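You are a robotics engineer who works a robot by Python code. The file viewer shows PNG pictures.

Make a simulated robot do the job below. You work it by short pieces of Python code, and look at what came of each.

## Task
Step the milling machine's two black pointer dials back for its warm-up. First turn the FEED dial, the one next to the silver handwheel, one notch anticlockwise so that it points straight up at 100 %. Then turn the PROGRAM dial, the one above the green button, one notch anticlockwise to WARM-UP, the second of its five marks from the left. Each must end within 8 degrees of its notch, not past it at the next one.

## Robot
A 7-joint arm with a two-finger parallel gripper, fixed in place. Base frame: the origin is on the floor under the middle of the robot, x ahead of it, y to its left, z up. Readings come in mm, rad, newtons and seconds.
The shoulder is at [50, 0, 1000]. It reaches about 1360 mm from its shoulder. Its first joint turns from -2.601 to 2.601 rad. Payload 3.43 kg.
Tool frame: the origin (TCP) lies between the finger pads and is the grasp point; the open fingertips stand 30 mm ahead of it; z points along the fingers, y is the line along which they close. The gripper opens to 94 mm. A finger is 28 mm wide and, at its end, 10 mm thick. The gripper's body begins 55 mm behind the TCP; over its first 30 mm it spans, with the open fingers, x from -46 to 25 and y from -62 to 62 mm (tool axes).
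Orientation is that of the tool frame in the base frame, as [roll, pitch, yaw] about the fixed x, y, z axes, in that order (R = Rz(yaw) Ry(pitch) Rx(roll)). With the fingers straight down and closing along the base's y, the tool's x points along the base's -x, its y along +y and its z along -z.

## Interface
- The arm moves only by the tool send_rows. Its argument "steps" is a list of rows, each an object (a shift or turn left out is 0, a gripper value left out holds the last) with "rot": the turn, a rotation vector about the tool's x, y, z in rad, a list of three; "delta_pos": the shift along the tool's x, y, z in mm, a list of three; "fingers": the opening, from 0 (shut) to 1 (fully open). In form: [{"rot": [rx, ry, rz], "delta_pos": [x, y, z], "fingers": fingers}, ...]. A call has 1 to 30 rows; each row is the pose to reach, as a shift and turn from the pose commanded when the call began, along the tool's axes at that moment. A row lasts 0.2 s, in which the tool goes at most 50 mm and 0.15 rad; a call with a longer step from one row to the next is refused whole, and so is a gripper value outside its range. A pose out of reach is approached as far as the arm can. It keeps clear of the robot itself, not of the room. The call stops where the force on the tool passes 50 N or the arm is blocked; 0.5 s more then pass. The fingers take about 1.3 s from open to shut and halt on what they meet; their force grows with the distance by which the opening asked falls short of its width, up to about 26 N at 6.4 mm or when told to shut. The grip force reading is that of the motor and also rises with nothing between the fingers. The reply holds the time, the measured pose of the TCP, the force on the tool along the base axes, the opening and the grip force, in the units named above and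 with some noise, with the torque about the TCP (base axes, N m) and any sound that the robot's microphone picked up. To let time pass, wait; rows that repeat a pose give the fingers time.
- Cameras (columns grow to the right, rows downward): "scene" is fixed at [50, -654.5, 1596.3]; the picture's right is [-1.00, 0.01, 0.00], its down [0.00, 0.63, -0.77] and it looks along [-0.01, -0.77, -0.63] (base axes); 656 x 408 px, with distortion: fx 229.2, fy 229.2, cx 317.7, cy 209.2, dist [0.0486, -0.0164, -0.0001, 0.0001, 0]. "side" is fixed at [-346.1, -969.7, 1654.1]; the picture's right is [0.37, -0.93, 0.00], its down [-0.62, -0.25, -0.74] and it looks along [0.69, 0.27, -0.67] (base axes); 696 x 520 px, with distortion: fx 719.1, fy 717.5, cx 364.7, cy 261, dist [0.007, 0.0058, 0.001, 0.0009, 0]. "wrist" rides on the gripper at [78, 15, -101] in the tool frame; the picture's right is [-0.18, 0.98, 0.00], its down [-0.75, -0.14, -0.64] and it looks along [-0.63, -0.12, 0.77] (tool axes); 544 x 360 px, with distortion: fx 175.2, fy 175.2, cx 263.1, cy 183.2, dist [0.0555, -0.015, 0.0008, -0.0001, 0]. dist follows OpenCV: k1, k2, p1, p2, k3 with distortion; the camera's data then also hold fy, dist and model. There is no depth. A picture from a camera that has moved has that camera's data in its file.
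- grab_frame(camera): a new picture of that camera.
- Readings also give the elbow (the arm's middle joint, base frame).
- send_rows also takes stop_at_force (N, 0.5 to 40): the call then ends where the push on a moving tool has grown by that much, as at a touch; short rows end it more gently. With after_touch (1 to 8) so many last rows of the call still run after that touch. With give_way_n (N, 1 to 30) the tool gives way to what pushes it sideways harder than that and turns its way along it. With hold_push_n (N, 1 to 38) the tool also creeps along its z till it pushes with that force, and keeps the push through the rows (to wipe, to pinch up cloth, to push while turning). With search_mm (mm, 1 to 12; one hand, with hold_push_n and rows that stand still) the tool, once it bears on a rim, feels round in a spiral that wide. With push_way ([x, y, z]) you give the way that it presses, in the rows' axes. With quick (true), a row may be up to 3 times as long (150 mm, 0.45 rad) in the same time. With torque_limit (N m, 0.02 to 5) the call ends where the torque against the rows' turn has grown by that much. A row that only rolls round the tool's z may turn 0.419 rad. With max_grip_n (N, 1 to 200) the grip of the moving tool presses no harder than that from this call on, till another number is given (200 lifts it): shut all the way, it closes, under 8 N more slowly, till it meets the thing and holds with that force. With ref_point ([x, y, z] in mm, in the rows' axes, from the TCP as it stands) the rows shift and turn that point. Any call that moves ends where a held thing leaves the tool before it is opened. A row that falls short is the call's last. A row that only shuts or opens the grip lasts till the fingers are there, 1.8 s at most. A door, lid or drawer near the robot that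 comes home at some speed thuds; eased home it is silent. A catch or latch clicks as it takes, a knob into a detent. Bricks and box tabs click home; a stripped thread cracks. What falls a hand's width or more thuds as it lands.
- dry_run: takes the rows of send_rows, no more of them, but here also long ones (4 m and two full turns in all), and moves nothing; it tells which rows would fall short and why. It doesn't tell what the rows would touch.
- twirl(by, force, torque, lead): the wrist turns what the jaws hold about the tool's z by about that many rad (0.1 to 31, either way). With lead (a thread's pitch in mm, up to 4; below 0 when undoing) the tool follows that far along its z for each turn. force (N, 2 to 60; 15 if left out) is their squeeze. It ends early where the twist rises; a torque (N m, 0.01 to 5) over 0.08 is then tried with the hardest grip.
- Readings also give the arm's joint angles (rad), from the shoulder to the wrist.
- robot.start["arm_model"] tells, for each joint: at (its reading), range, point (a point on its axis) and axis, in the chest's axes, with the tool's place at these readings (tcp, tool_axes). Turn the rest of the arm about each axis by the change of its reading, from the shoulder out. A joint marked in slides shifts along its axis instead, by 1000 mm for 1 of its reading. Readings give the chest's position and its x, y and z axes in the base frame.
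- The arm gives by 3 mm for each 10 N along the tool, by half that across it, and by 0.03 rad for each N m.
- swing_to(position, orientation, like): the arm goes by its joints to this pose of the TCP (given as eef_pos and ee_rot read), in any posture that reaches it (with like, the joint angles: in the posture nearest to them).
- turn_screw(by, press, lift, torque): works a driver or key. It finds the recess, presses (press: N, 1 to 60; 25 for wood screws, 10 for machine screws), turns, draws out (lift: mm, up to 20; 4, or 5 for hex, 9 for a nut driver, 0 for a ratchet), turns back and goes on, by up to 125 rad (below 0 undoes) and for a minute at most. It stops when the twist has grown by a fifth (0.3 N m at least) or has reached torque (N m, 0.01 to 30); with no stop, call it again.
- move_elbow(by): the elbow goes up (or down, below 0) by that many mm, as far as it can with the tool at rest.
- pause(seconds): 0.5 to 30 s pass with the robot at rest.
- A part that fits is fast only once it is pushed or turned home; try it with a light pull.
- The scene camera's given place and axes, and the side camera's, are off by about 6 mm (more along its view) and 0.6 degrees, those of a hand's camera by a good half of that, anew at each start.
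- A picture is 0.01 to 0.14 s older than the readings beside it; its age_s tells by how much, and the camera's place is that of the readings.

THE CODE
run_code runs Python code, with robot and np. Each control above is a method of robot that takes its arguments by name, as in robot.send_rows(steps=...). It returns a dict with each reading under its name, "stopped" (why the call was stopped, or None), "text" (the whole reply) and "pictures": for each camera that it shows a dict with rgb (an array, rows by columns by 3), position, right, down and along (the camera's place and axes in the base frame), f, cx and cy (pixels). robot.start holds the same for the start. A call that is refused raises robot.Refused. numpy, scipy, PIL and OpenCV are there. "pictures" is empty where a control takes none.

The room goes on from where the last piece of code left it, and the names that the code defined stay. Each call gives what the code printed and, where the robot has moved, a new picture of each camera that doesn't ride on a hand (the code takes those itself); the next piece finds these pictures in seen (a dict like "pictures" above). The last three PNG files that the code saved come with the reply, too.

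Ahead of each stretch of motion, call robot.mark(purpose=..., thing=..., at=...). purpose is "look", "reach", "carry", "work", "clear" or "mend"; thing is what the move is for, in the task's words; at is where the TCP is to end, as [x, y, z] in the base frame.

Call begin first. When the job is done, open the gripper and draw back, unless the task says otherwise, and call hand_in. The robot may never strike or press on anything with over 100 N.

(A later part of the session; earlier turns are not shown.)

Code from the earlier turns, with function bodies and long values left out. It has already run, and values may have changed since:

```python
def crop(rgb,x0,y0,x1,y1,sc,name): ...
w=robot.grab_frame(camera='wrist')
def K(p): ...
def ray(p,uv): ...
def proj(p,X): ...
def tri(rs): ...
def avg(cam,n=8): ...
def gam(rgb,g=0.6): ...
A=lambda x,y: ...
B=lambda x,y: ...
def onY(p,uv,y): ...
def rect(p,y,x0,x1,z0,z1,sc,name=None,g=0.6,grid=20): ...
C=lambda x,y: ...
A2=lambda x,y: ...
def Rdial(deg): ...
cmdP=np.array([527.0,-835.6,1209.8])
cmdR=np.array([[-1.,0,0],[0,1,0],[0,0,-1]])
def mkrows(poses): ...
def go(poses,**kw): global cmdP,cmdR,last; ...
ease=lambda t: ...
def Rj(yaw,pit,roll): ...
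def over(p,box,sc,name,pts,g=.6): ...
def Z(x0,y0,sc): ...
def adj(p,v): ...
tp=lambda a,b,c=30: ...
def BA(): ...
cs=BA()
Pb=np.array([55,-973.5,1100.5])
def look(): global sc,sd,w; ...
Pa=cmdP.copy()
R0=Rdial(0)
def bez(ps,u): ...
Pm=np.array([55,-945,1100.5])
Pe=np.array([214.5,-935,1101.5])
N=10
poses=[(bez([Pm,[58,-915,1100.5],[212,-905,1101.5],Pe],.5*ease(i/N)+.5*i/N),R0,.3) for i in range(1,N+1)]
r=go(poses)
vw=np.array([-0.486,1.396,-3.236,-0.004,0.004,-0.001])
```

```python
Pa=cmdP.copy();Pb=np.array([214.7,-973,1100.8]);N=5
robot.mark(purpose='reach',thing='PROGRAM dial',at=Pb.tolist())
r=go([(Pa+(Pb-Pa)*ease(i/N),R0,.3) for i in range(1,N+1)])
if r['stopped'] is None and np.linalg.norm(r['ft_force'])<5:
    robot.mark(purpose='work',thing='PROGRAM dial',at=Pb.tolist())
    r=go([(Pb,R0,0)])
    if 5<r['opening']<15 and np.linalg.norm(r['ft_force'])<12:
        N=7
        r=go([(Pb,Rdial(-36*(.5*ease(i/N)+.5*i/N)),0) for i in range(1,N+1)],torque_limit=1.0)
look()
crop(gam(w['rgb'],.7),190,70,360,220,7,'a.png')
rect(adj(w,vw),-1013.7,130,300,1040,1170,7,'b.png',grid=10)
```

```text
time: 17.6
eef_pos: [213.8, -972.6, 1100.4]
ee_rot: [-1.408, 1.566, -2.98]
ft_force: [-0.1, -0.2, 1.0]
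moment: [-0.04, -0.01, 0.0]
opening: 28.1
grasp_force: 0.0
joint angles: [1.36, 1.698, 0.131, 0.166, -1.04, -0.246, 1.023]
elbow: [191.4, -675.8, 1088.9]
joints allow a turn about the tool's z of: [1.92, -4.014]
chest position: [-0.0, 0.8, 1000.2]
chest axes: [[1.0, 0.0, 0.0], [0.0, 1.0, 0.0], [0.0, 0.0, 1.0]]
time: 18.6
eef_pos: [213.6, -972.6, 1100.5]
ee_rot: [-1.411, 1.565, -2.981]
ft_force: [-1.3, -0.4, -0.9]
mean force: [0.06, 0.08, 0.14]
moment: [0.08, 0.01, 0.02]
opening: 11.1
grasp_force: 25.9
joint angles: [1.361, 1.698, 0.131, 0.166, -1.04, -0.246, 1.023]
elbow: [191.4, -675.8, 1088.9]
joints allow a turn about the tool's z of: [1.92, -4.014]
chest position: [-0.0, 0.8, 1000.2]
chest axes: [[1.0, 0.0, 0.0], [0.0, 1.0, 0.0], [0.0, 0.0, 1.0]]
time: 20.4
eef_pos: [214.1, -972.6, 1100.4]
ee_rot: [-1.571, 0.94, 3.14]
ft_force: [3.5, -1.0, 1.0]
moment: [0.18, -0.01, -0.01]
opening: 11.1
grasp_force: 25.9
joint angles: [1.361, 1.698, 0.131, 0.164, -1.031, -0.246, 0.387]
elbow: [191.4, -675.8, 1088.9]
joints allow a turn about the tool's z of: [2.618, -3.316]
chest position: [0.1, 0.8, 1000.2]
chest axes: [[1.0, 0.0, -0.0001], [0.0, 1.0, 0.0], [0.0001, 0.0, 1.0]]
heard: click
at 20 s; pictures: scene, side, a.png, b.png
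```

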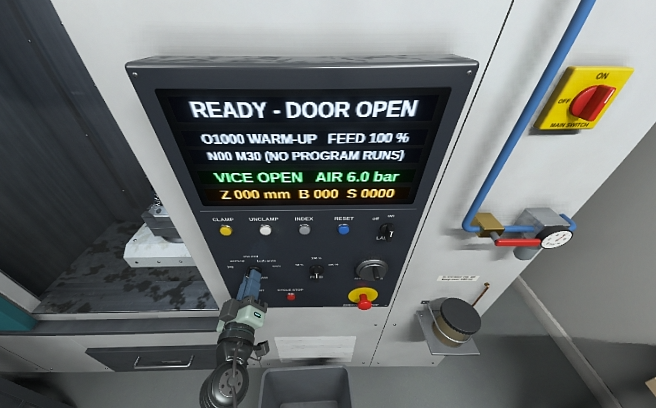

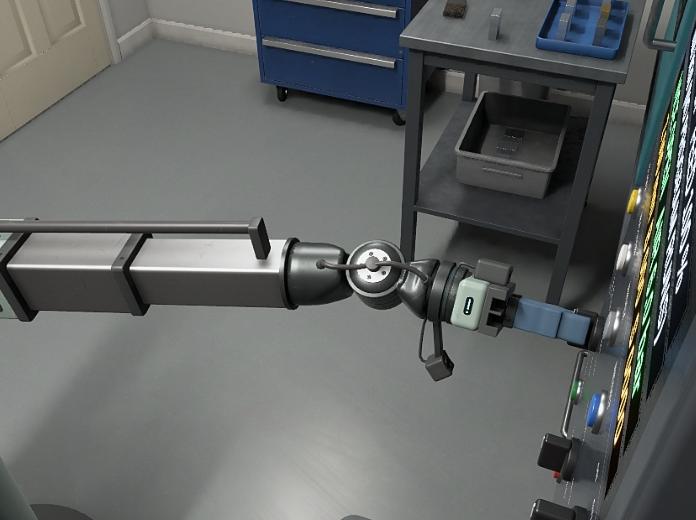

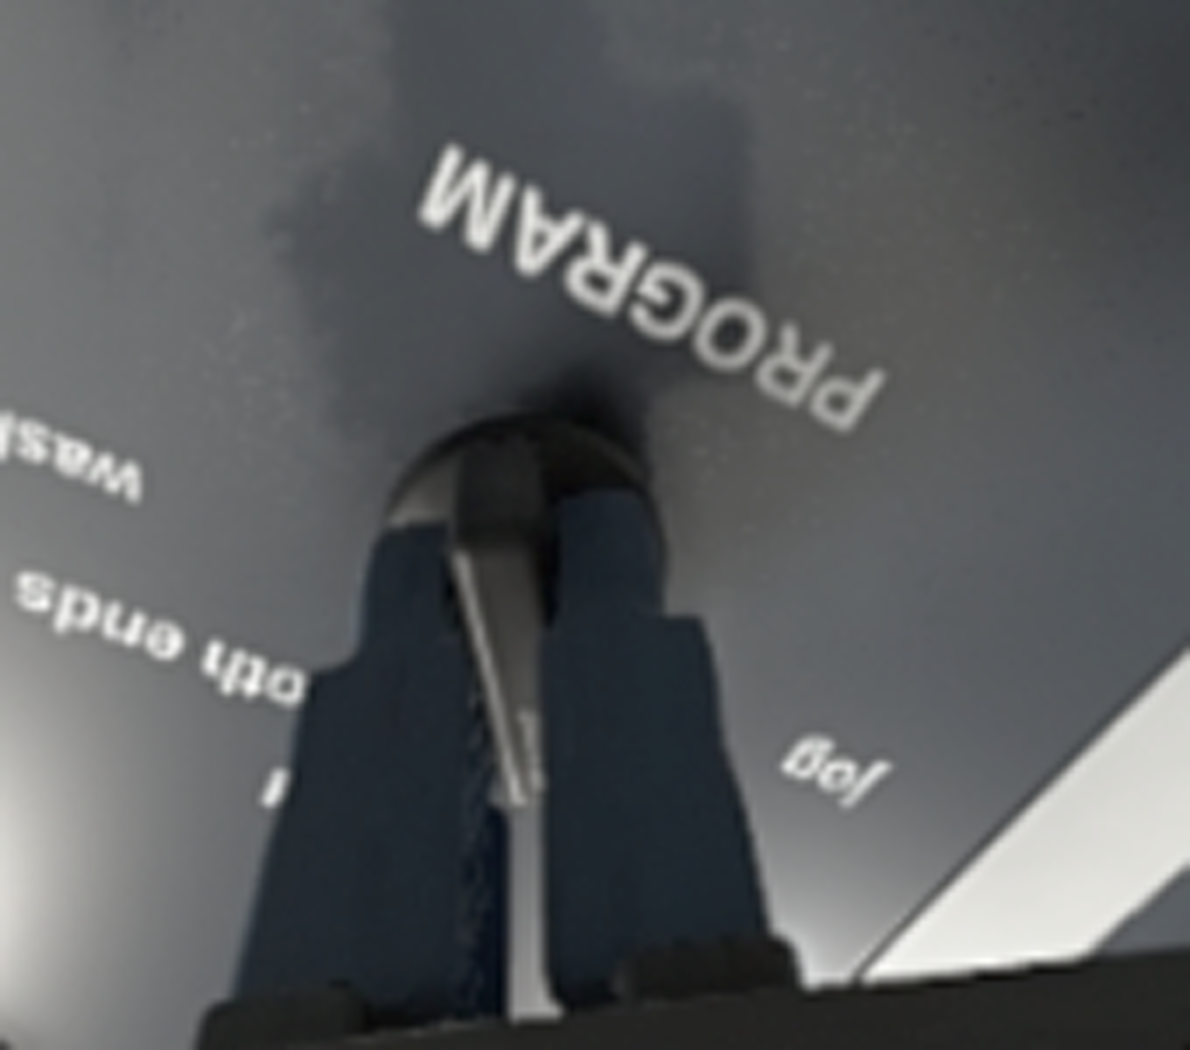

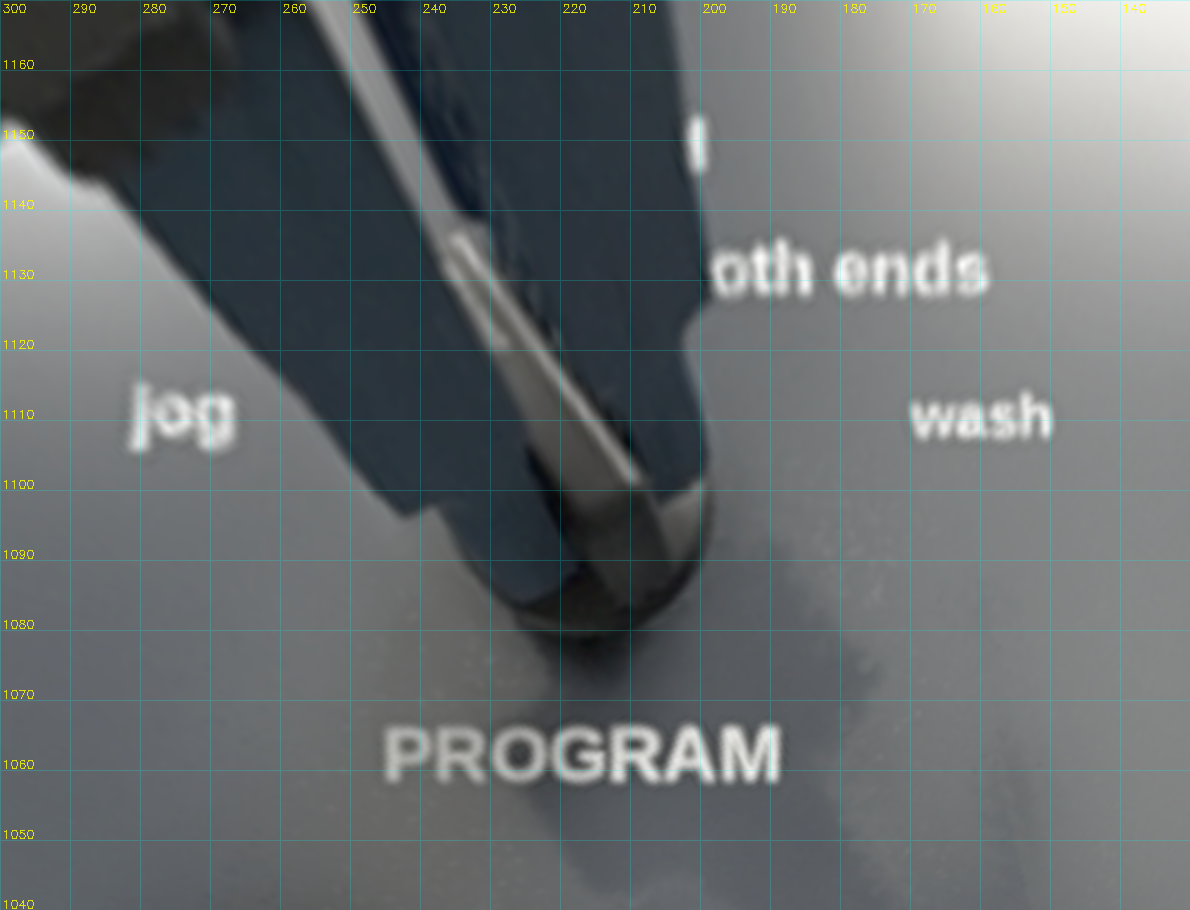

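```python
Pa=cmdP.copy();Rr=cmdR.copy();Pe=Pa+np.array([0,135,0]);N=8
robot.mark(purpose='clear',thing='PROGRAM dial',at=Pe.tolist())
r=go([(Pa,Rr,.3)]+[(Pa+(Pe-Pa)*ease(i/N),Rr,min(1,.3+.7*i/6)) for i in range(1,N+1)])
look()
wa=adj(w,vw)
rect(wa,-984.5,10,290,1040,1170,4.5,'a.png',grid=0)
rect(cs['sc']|{'rgb':sc['rgb']},-1013.7,-150,310,900,1310,2.4,'b.png',grid=0)
rect(wa,-984.5,185,245,1070,1130,12,'c.png',grid=10,g=.9)
```

```text
time: 22.9
eef_pos: [214.2, -837.6, 1099.8]
ee_rot: [-1.573, 0.943, -3.14]
ft_force: [-0.1, 0.1, 1.1]
moment: [0.02, 0.01, -0.02]
opening: 94.2
grasp_force: 0.1
joint angles: [1.318, 1.723, 0.066, 0.099, -1.038, -0.293, 0.393]
elbow: [191.8, -541.5, 1084.9]
joints allow a turn about the tool's z of: [2.618, -3.316]
chest position: [-0.0, 0.8, 1000.2]
chest axes: [[1.0, 0.0, 0.0], [0.0, 1.0, 0.0], [0.0, 0.0, 1.0]]
at 23 s; pictures: scene, side, a.png, b.png, c.png
```

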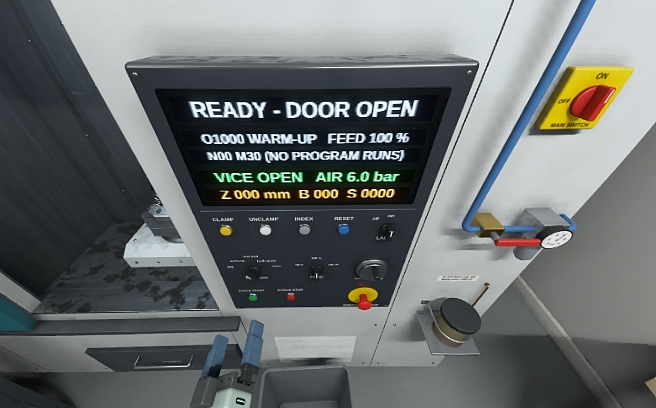

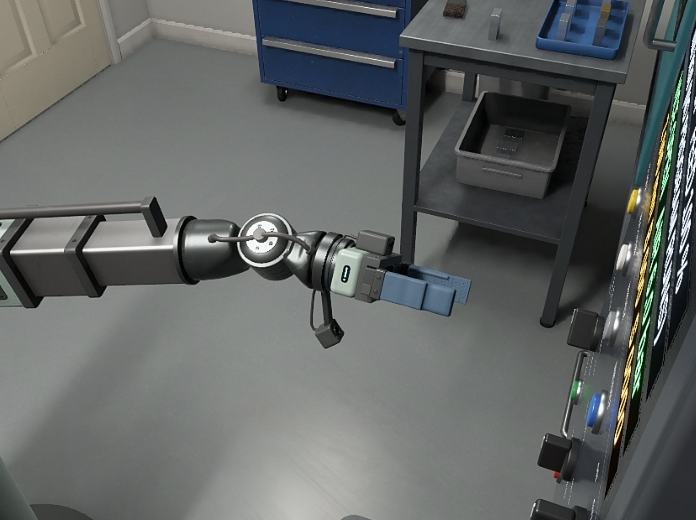

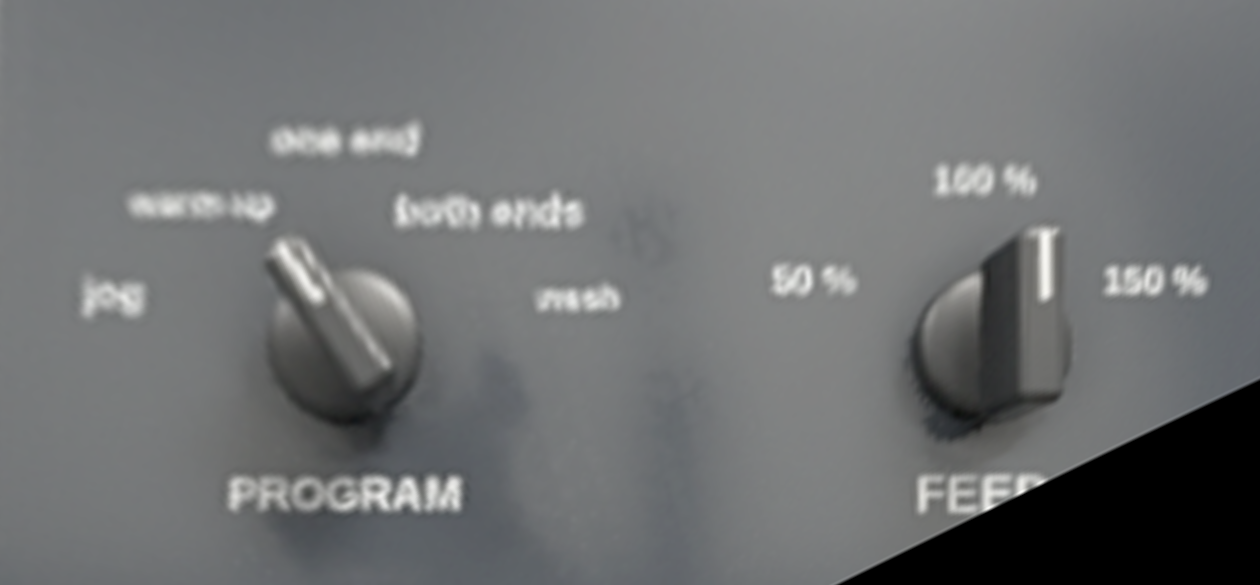

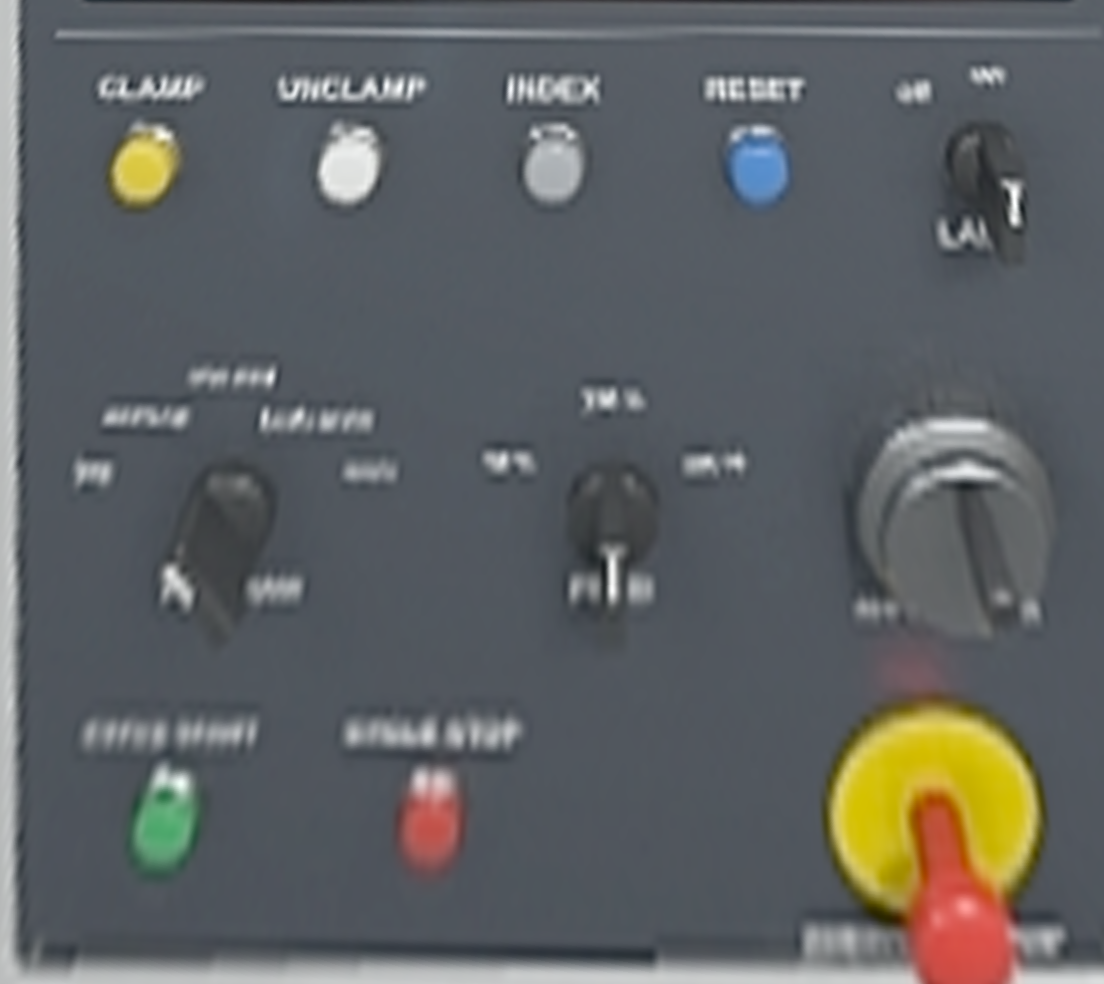

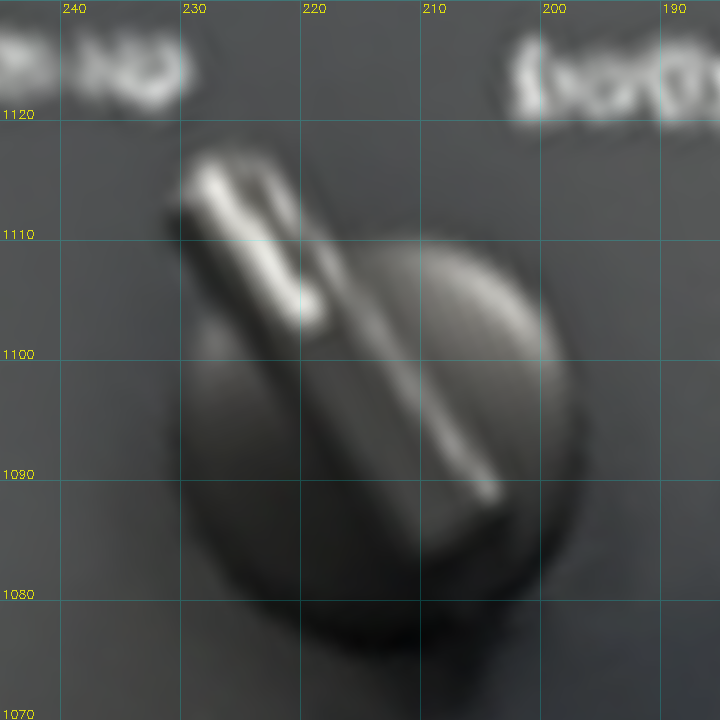

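Request:
hand_in()

```text
Handed in.
```

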